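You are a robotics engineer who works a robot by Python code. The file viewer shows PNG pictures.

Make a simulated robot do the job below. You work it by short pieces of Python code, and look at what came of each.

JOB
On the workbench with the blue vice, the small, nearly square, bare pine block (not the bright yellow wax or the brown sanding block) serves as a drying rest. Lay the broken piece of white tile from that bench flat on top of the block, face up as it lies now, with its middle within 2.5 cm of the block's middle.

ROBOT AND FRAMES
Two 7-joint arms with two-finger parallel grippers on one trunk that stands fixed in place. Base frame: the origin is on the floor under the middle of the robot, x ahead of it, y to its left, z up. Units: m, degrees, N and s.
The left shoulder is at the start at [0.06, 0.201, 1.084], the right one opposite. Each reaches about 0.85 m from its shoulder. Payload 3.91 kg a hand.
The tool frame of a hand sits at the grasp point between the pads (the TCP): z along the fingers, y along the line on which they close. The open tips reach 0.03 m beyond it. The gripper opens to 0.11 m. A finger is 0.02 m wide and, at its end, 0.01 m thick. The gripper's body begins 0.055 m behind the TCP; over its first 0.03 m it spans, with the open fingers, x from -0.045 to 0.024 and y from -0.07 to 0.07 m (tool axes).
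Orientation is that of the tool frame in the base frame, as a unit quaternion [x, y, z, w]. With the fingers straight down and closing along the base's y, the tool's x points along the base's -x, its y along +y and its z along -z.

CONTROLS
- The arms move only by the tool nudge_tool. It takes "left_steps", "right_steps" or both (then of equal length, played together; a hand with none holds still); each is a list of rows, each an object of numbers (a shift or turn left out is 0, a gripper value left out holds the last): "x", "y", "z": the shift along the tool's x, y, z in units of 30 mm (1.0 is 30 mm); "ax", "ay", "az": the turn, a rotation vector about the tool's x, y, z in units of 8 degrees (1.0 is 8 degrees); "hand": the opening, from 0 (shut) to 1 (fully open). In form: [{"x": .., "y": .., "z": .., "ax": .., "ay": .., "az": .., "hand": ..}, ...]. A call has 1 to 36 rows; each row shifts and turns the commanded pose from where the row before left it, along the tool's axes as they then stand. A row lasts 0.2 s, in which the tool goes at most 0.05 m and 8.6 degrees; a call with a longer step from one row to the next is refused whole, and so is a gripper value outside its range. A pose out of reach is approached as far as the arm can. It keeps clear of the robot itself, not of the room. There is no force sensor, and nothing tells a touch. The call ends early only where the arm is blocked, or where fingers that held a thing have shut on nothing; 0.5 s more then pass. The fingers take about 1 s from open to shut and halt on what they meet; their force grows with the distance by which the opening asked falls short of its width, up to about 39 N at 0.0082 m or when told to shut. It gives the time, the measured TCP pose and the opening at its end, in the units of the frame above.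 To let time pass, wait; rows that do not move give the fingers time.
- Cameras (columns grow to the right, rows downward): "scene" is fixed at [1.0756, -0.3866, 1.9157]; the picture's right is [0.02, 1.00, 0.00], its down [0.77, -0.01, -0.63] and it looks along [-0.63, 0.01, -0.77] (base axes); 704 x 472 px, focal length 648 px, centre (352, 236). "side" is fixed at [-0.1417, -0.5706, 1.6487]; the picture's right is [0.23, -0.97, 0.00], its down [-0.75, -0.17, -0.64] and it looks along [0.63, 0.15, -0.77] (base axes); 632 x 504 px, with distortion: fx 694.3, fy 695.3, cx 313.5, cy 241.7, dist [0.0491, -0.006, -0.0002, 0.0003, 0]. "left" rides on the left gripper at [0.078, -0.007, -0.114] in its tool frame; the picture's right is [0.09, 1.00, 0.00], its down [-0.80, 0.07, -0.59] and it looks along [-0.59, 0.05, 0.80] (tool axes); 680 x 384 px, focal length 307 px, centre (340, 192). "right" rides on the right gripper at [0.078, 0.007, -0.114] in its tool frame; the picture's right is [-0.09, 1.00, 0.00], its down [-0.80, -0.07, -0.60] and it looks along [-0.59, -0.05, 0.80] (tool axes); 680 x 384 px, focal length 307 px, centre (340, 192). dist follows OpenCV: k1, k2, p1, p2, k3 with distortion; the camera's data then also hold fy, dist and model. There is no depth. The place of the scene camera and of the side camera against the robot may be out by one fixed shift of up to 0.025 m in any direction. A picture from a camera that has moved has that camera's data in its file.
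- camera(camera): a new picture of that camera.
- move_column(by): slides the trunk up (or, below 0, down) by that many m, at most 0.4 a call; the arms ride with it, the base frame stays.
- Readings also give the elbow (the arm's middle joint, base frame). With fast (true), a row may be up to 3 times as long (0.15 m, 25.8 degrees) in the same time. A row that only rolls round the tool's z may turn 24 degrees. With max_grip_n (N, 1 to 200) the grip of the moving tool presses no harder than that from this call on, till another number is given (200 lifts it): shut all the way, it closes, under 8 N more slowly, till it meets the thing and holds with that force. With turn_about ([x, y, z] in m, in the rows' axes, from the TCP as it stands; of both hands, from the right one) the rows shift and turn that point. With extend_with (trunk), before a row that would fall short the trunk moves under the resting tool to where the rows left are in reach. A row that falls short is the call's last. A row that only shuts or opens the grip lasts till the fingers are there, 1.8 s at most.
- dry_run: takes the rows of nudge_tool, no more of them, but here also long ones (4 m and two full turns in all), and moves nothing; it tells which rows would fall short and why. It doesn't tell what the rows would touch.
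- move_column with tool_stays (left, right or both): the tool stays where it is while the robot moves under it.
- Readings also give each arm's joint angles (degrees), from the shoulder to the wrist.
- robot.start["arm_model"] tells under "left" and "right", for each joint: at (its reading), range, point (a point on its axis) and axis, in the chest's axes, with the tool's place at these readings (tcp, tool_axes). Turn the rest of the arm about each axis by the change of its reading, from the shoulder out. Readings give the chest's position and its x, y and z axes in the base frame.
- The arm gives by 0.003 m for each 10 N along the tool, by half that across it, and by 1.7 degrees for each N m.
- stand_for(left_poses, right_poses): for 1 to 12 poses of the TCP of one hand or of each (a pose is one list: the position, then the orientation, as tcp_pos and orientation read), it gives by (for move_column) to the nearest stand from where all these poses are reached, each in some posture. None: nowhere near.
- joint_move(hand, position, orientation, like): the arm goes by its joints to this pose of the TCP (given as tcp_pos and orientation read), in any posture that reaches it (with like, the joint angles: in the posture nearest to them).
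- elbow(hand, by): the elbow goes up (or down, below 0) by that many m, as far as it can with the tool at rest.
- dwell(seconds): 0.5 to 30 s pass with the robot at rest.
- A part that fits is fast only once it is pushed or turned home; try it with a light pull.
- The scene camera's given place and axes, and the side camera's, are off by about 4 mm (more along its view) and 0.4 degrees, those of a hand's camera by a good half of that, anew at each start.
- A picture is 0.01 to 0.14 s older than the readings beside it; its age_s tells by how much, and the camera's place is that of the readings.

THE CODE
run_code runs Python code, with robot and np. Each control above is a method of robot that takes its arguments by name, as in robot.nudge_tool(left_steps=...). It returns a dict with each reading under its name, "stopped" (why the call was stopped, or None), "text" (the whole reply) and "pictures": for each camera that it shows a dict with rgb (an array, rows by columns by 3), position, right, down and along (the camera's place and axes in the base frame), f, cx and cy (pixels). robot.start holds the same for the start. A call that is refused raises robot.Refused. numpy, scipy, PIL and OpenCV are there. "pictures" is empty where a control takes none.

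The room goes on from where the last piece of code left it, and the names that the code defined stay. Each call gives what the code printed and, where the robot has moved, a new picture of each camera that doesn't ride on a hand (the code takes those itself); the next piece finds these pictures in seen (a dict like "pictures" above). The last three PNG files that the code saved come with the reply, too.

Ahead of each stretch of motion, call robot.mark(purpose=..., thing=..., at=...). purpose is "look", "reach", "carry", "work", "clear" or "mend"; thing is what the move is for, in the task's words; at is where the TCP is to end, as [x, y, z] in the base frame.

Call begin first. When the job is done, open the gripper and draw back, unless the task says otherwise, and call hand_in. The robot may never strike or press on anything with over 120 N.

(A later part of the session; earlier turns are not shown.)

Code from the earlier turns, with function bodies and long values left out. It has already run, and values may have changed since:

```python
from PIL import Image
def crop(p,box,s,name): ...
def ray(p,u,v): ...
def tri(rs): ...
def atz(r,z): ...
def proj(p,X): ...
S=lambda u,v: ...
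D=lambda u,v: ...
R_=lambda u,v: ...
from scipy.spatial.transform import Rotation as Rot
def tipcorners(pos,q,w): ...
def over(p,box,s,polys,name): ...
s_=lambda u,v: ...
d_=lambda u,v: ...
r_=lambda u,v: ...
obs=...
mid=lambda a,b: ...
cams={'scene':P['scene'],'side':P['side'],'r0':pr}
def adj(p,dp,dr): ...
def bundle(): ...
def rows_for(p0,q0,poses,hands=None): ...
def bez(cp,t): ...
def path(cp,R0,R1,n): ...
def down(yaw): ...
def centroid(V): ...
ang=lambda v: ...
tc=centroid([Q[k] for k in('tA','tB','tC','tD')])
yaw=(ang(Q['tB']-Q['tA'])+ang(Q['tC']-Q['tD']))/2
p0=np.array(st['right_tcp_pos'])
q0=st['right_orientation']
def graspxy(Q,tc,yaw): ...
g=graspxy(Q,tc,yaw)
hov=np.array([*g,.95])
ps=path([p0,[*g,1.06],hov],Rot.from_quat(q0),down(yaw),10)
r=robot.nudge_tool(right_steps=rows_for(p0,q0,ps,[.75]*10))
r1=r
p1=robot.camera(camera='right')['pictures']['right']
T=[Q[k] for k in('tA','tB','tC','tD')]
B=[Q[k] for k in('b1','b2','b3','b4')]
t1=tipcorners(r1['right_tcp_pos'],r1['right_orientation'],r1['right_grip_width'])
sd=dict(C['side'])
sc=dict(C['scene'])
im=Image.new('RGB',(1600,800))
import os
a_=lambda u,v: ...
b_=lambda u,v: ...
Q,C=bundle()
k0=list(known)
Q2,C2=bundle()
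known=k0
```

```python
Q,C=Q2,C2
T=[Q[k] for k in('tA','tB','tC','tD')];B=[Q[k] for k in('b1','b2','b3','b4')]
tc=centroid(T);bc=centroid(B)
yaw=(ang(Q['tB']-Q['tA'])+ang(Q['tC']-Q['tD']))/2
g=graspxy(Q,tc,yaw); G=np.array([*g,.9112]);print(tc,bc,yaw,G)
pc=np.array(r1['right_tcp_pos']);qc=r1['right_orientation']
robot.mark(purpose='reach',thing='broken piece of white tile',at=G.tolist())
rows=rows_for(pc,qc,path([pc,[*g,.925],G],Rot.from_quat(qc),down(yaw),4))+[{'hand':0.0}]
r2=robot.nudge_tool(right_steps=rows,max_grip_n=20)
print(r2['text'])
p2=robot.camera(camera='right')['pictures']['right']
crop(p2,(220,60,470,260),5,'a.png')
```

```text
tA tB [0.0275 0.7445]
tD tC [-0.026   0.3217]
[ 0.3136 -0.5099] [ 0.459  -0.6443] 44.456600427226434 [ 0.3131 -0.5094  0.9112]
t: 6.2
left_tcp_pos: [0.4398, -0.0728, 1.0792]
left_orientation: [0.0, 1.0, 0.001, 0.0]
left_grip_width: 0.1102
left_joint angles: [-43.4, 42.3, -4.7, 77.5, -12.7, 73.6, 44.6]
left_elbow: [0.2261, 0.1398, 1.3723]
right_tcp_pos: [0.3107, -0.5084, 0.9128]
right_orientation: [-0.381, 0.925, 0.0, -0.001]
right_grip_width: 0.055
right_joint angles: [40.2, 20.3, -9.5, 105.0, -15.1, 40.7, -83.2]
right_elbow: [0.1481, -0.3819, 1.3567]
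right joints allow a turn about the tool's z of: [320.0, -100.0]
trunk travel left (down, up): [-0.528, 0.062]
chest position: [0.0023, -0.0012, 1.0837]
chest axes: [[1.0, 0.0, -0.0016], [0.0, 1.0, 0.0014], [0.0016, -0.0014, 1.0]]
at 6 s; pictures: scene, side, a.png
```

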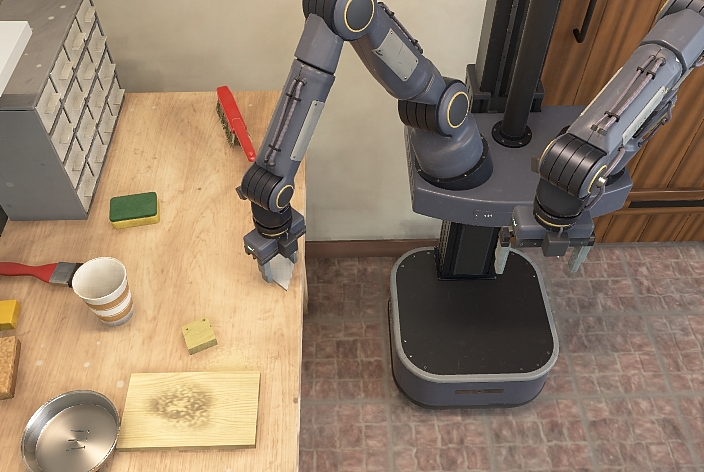

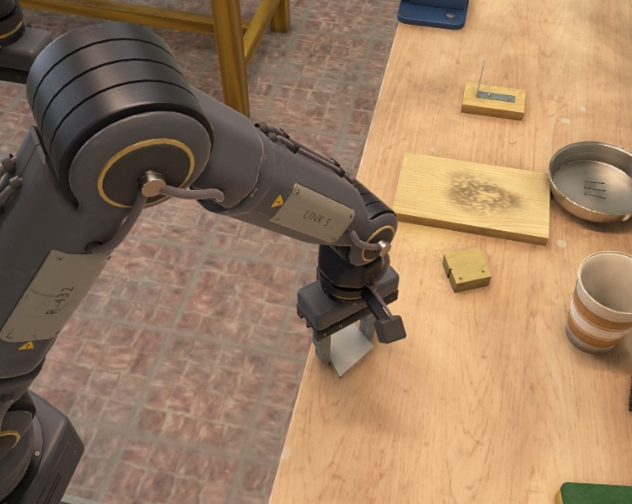

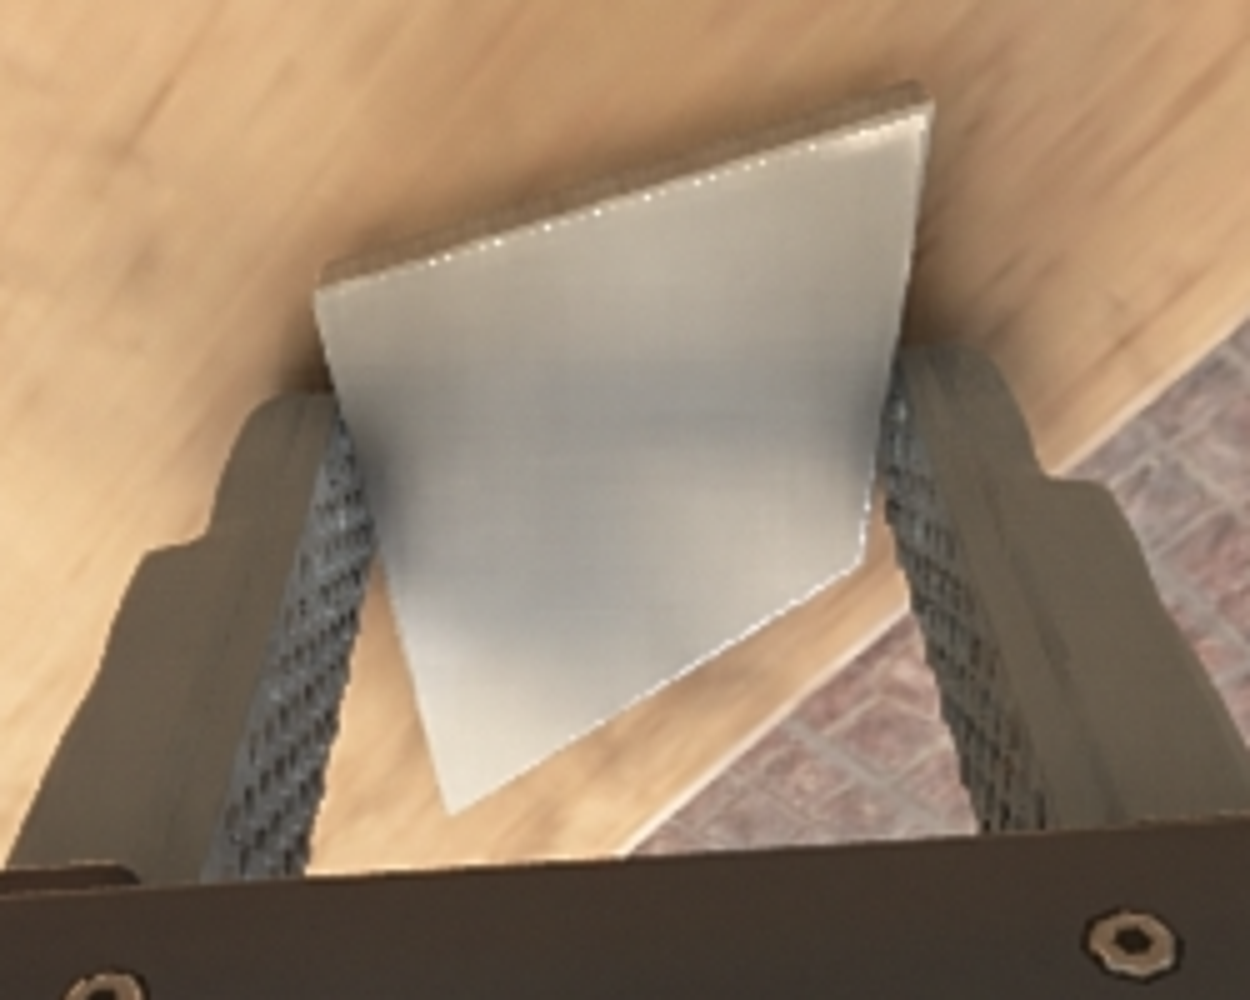

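```python
dp=np.array([-0.0015,-0.0015,-0.0002]);dr=np.array([-0.0011,0.0038,-0.0029])
c2=adj(p2,dp,dr)
uv2=[(220+u/5,60+v/5) for u,v in[(935,103),(864,564),(452,817),(314,293)]]
T2=[atz(ray(c2,*uv),.8867) for uv in uv2]; tc2=centroid(T2);print(T2,tc2)
pc=np.array(r2['right_tcp_pos']);qc=r2['right_orientation'];Rc=Rot.from_quat(qc)
PL=pc+np.array([*(bc-tc2),.021]);print(PL)
robot.mark(purpose='carry',thing='broken piece of white tile',at=PL.tolist())
r3=robot.nudge_tool(right_steps=rows_for(pc,qc,[(pc+[0,0,h],Rc) for h in(.004,.012,.022)]))
print(r3['text'])
p3=robot.camera(camera='right')['pictures']['right']
crop(p3,(220,60,470,260),5,'a.png')
```

```text
[array([ 0.2633, -0.5116,  0.8867]), array([ 0.3016, -0.4812,  0.8867]), array([ 0.3596, -0.4933,  0.8867]), array([ 0.3138, -0.544 ,  0.8867])] [ 0.3108 -0.5089]
[ 0.4589 -0.6439  0.9338]
t: 7.2
left_tcp_pos: [0.4397, -0.0726, 1.0793]
left_orientation: [0.0, 1.0, 0.001, 0.0]
left_grip_width: 0.1102
left_joint angles: [-43.4, 42.3, -4.7, 77.5, -12.7, 73.6, 44.6]
left_elbow: [0.2261, 0.1398, 1.3723]
right_tcp_pos: [0.3109, -0.507, 0.9333]
right_orientation: [-0.381, 0.925, 0.0, -0.001]
right_grip_width: 0.055
right_joint angles: [39.2, 17.5, -9.4, 104.7, -15.3, 44.0, -82.8]
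right_elbow: [0.1402, -0.373, 1.3635]
right joints allow a turn about the tool's z of: [320.0, -100.0]
trunk travel left (down, up): [-0.528, 0.062]
chest position: [0.0022, -0.0011, 1.0838]
chest axes: [[1.0, 0.0, -0.0015], [0.0, 1.0, 0.0013], [0.0015, -0.0013, 1.0]]
at 7 s; pictures: scene, side, a.png
```

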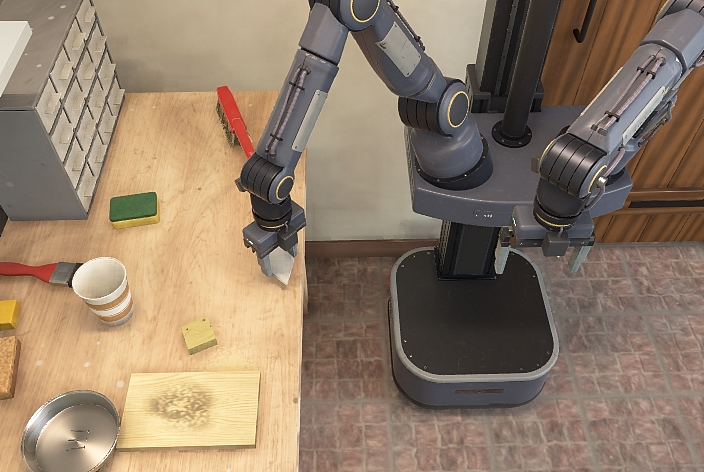

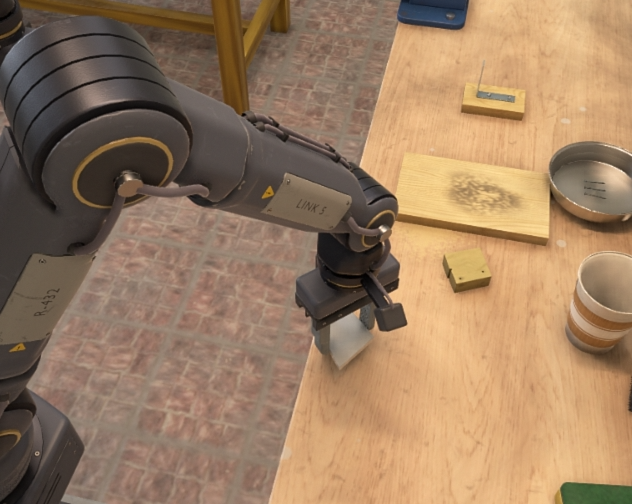

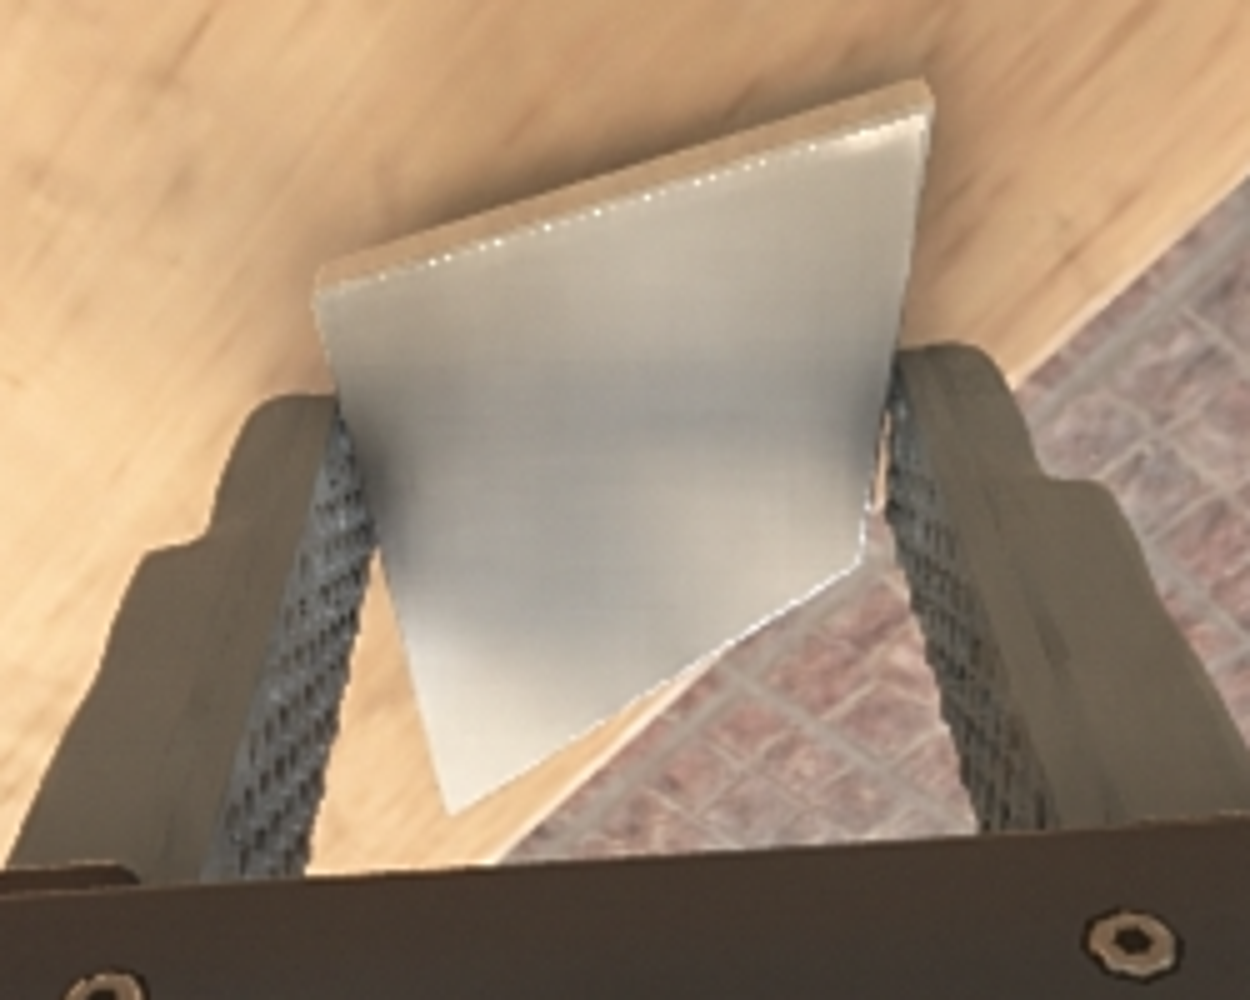

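```python
pc=np.array([.3109,-.5077,.9339]);qc=r3['right_orientation'];Rc=Rot.from_quat(qc)
PL=np.array([.4589,-.6437,.9328])
ps=path([pc,pc+.15*(PL-pc)+[0,0,.04],PL+[0,0,.055],PL+[0,0,.02],PL],Rc,Rc,12)
for p,_ in ps: print(p)
r4=robot.nudge_tool(right_steps=rows_for(pc,qc,ps))
print(r4['text'])
p4=robot.camera(camera='right')['pictures']['right']
crop(p4,(220,60,470,260),5,'a.png')
s4=robot.camera(camera='scene')['pictures']['scene'];d4=robot.camera(camera='side')['pictures']['side']
crop(s4,(160,290,240,370),10,'b.png');crop(d4,(420,220,520,320),8,'c.png')
```

```text
[ 0.3161 -0.5125  0.9408]
[ 0.3272 -0.5227  0.9496]
[ 0.3453 -0.5393  0.9584]
[ 0.3688 -0.5609  0.9654]
[ 0.3944 -0.5845  0.9691]
[ 0.4182 -0.6063  0.9687]
[ 0.4369 -0.6235  0.9646]
[ 0.4492 -0.6348  0.9579]
[ 0.4557 -0.6408  0.9499]
[ 0.4583 -0.6431  0.9425]
[ 0.4589 -0.6437  0.9366]
[ 0.4589 -0.6437  0.9328]
t: 10.0
left_tcp_pos: [0.4398, -0.0728, 1.0792]
left_orientation: [0.0, 1.0, 0.001, 0.0]
left_grip_width: 0.1102
left_joint angles: [-43.4, 42.2, -4.7, 77.7, -12.7, 73.5, 44.6]
left_elbow: [0.2263, 0.139, 1.3716]
right_tcp_pos: [0.4585, -0.6442, 0.9347]
right_orientation: [-0.381, 0.925, 0.0, -0.001]
right_grip_width: 0.055
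right_joint angles: [42.3, 47.3, -6.2, 47.1, -9.8, 71.3, -88.7]
right_elbow: [0.2452, -0.4383, 1.2434]
right joints allow a turn about the tool's z of: [280.0, -90.0]
trunk travel left (down, up): [-0.528, 0.062]
chest position: [0.0027, -0.0012, 1.0845]
chest axes: [[1.0, 0.0, -0.002], [0.0, 1.0, 0.0018], [0.002, -0.0018, 1.0]]
at 10 s; pictures: scene, side, a.png, b.png, c.png
```

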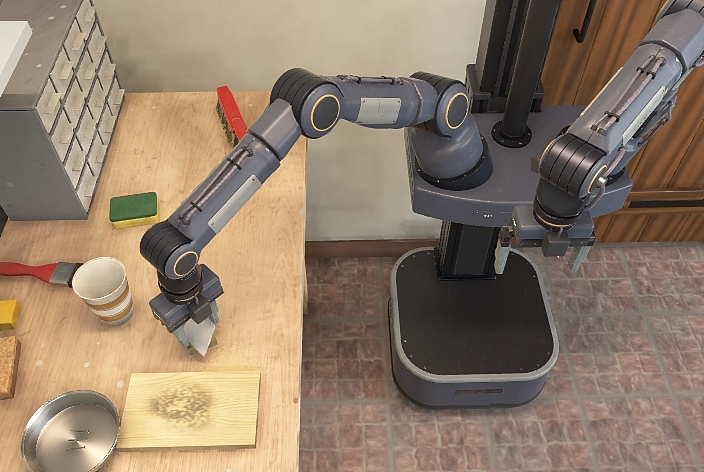

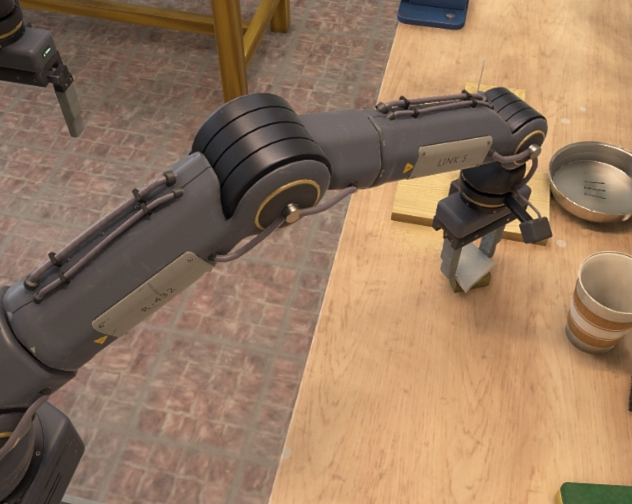

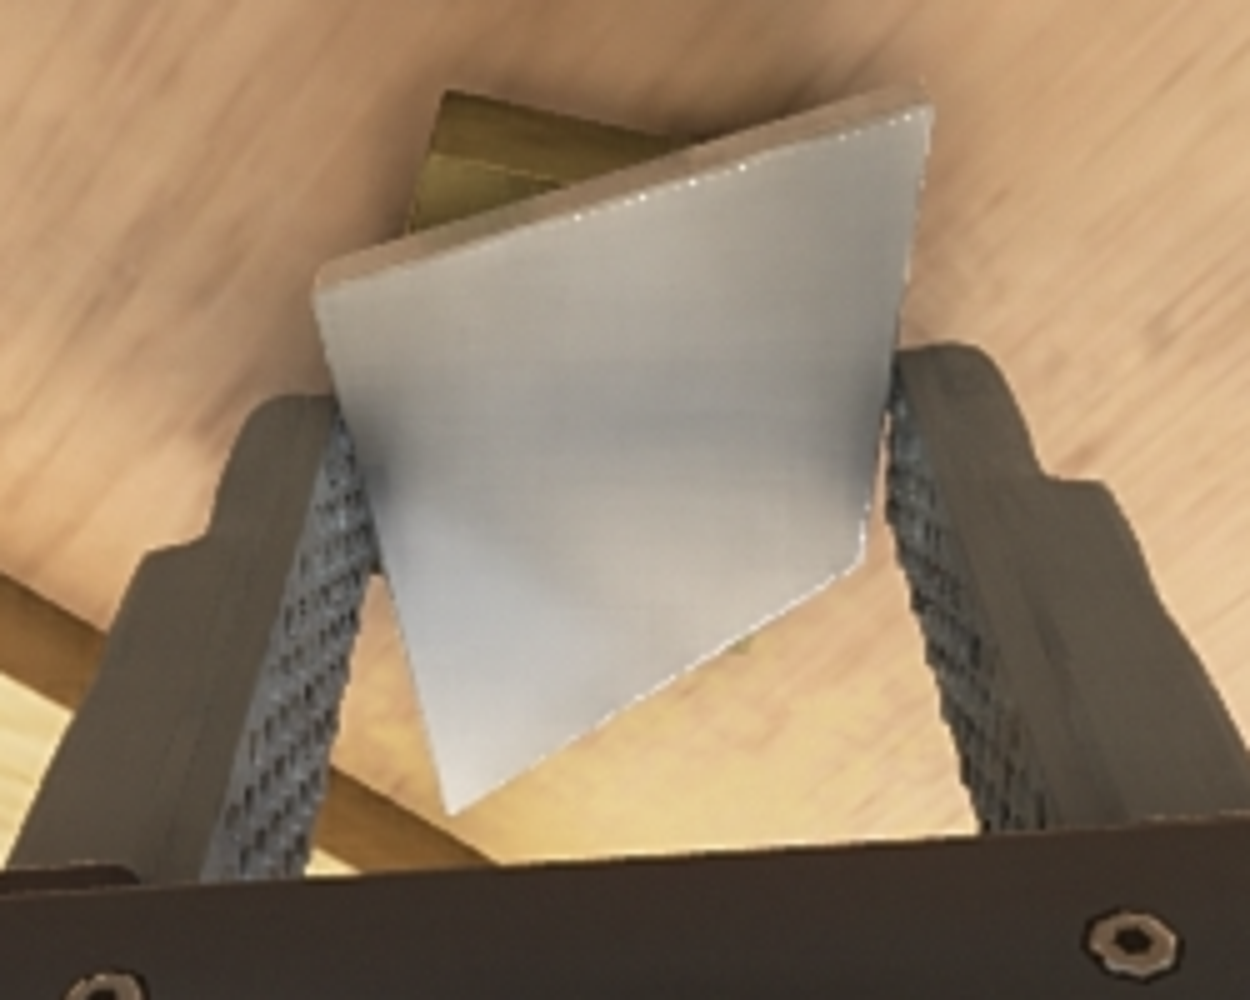

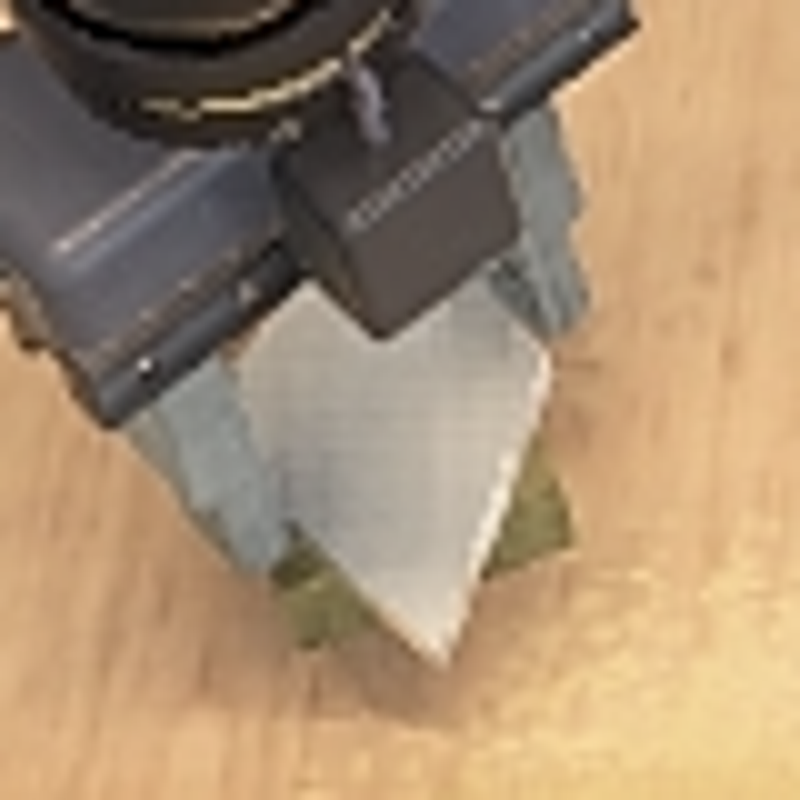

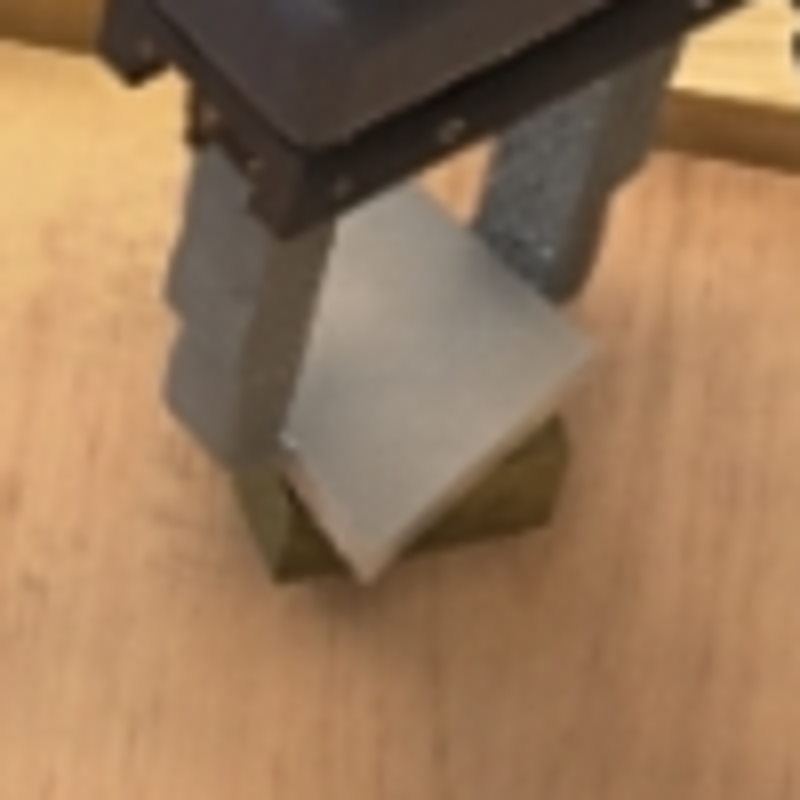

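```python
c4=adj(p4,dp,dr)
print('A',tri([ray(c4,*uv2[0]),ray(C['side'],420+367/8,220+571/8)]))
print('D',tri([ray(c4,*uv2[3]),ray(C['side'],420+597/8,220+347/8)]))
print('C',tri([ray(c4,*uv2[2]),ray(C['scene'],160+44.3,290+66.2)]))
print('B',tri([ray(c4,*uv2[1]),ray(C['scene'],160+55.3,290+35.8)]))
top=tri([ray(c4,220+429/5,60+155/5),ray(C['scene'],*obs['b1'][0][1:]),ray(C['side'],*obs['b1'][1][1:])]);print('b1',top)
for z in(.878,.879,.880,.881,.882):
    print(z,(proj(c4,[*top[0][:2],z])-[220,60])*5,(proj(C['r1'],[*Q['b2'][:2],z])-[0,110])*8,(proj(C['r1'],[*Q['b3'][:2],z])-[0,110])*8,(proj(c2,[*T2[0][:2],z])-[220,60])*5)
```

```text
A (array([ 0.4119, -0.6453,  0.905 ]), [np.float64(0.00012053514513138301), np.float64(0.00012053514513155563)])
D (array([ 0.462 , -0.6783,  0.9097]), [np.float64(0.00071165506880394), np.float64(0.0007116550688040344)])
C (array([ 0.5097, -0.6269,  0.906 ]), [np.float64(8.004063926999803e-05), np.float64(8.004063927002176e-05)])
B (array([ 0.4501, -0.6148,  0.9069]), [np.float64(0.0004884065728670503), np.float64(0.0004884065728668736)])
b1 (array([ 0.4472, -0.6762,  0.9   ]), [np.float64(0.0009090859820600356), np.float64(0.0009310861092188171), np.float64(0.0003946679446557966)])
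0.878 [453.2133  94.1624] [731.4438 184.9743] [845.3359 666.05  ] [918.3092  74.7023]
0.879 [452.5072  96.925 ] [723.4678 190.3439] [838.7704 672.4261] [920.1276  77.8079]
0.88 [451.7943  99.7146] [715.4275 195.7569] [832.1587 678.8471] [921.9665  80.9486]
0.881 [451.0743 102.5317] [707.3222 201.2138] [825.5003 685.3134] [923.8264  84.125 ]
0.882 [450.3472 105.3766] [699.1509 206.7149] [818.7947 691.8255] [925.7075  87.3378]
at 10 s; pictures: none, as the robot has not moved
```

```python
pc=np.array(r4['right_tcp_pos']);qc=r4['right_orientation'];Rc=Rot.from_quat(qc)
E=pc+[-.05,.06,.13]
robot.mark(purpose='clear',thing='broken piece of white tile',at=E.tolist())
ps=path([pc,pc+[0,0,.05],pc+[0,0,.10],E],Rc,Rc,7)
r5=robot.nudge_tool(right_steps=[{'hand':.75}]+rows_for(pc,qc,ps,[1.0]*7))
print(r5['text'])
p5=robot.camera(camera='right')['pictures']['right']
crop(p5,(0,0,680,384),2,'a.png')
s5=robot.camera(camera='scene')['pictures']['scene'];d5=robot.camera(camera='side')['pictures']['side']
crop(s5,(160,290,240,370),10,'b.png');crop(d5,(420,220,520,320),8,'c.png')
```

```text
t: 12.5
left_tcp_pos: [0.4399, -0.0728, 1.0792]
left_orientation: [0.0, 1.0, 0.001, 0.0]
left_grip_width: 0.1102
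left_joint angles: [-43.4, 42.3, -4.7, 77.5, -12.7, 73.6, 44.6]
left_elbow: [0.2268, 0.1441, 1.3755]
right_tcp_pos: [0.4073, -0.5847, 1.063]
right_orientation: [-0.382, 0.924, -0.001, 0.0]
right_grip_width: 0.1102
right_joint angles: [36.1, 24.9, -6.8, 65.4, -12.4, 76.3, -85.2]
right_elbow: [0.1753, -0.3856, 1.3411]
right joints allow a turn about the tool's z of: [290.0, -90.0]
trunk travel left (down, up): [-0.528, 0.062]
chest position: [0.0024, -0.0009, 1.0844]
chest axes: [[1.0, 0.0, -0.0017], [0.0, 1.0, 0.0015], [0.0017, -0.0015, 1.0]]
at 12 s; pictures: scene, side, a.png, b.png, c.png
```

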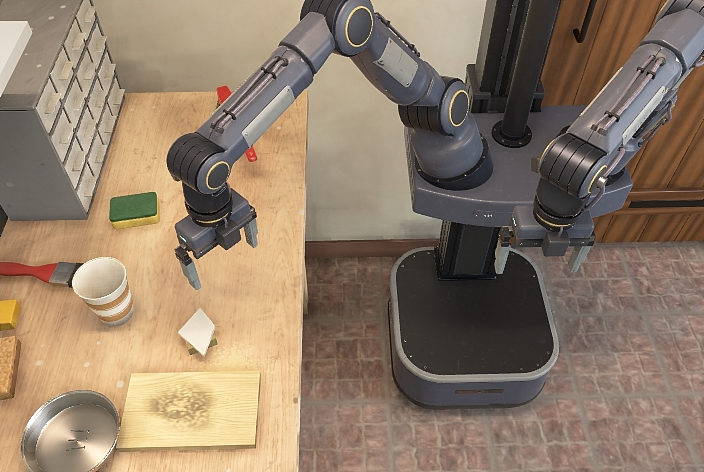

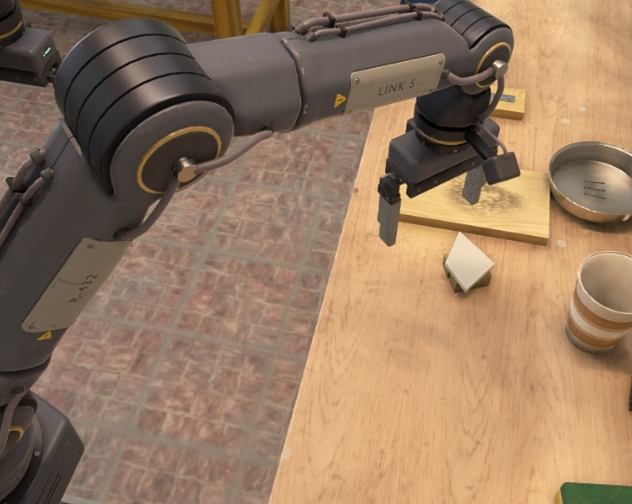

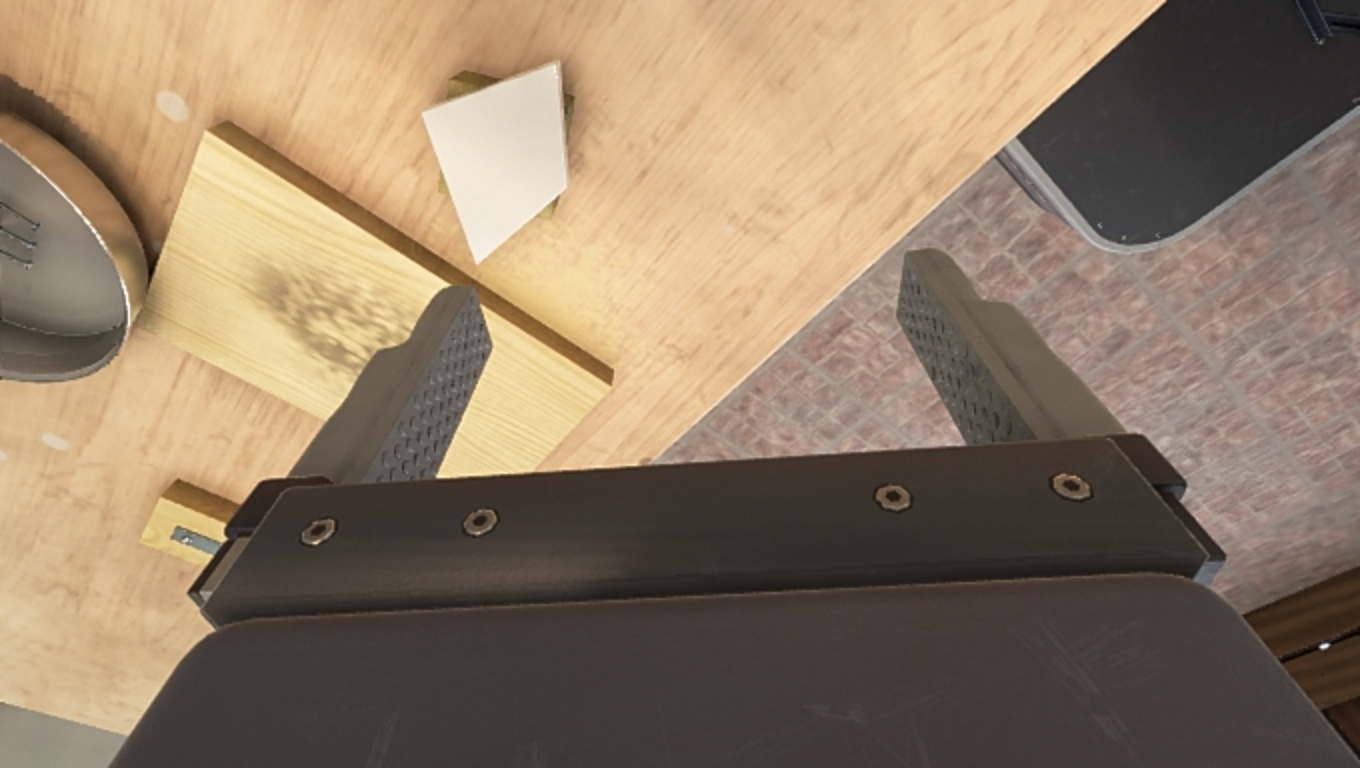

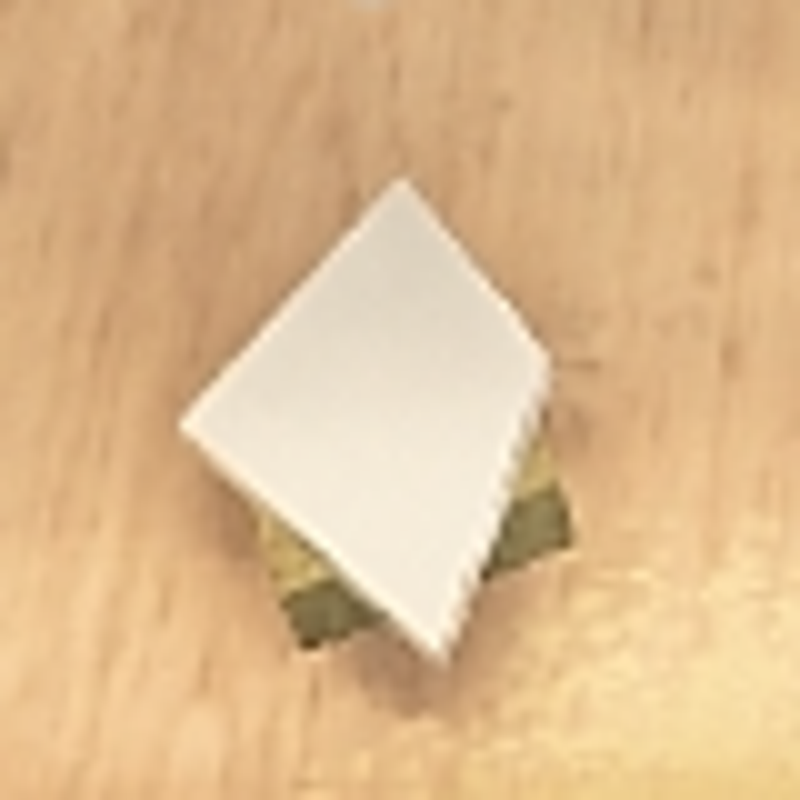

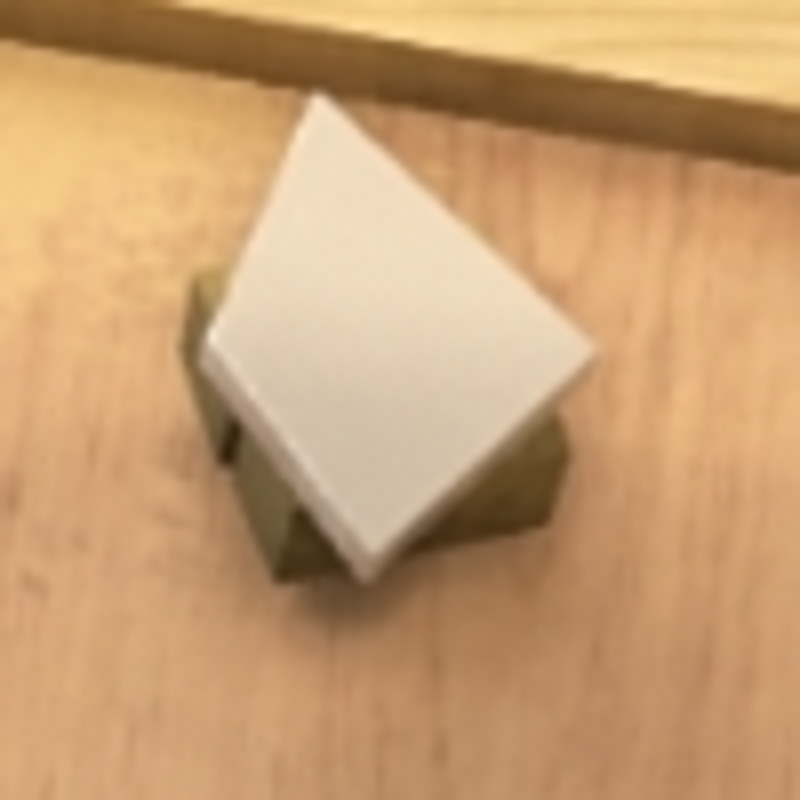

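```python
c5=adj(p5,dp,dr)
F=[tri([ray(C['scene'],160+a[0]/10,290+a[1]/10),ray(C['side'],420+b[0]/8,220+b[1]/8),ray(c5,c[0]/2,c[1]/2)])[0] for a,b,c in
[((402,174),(371,560),(558,61)),((552,361),(204,341),(567,186)),((441,658),(318,88),(477,264)),((179,426),(598,349),(422,113))]]
print(np.array(F),centroid(F),bc,np.linalg.norm(centroid(F)-bc))
print((proj(C['scene'],Q['bb3'])-[160,290])*10,(proj(C['side'],Q['bb2'])-[420,220])*8)
```

```text
[[ 0.4112 -0.6456  0.9085]
 [ 0.4507 -0.6149  0.9074]
 [ 0.5098 -0.6275  0.9079]
 [ 0.4632 -0.6782  0.9085]] [ 0.4599 -0.6429] [ 0.459  -0.6443] 0.0016709874527018323
[578.5604 542.2042] [274.6124 585.7756]
at 12 s; pictures: none, as the robot has not moved
```

Request:
hand_in()

```text
Handed in.
```

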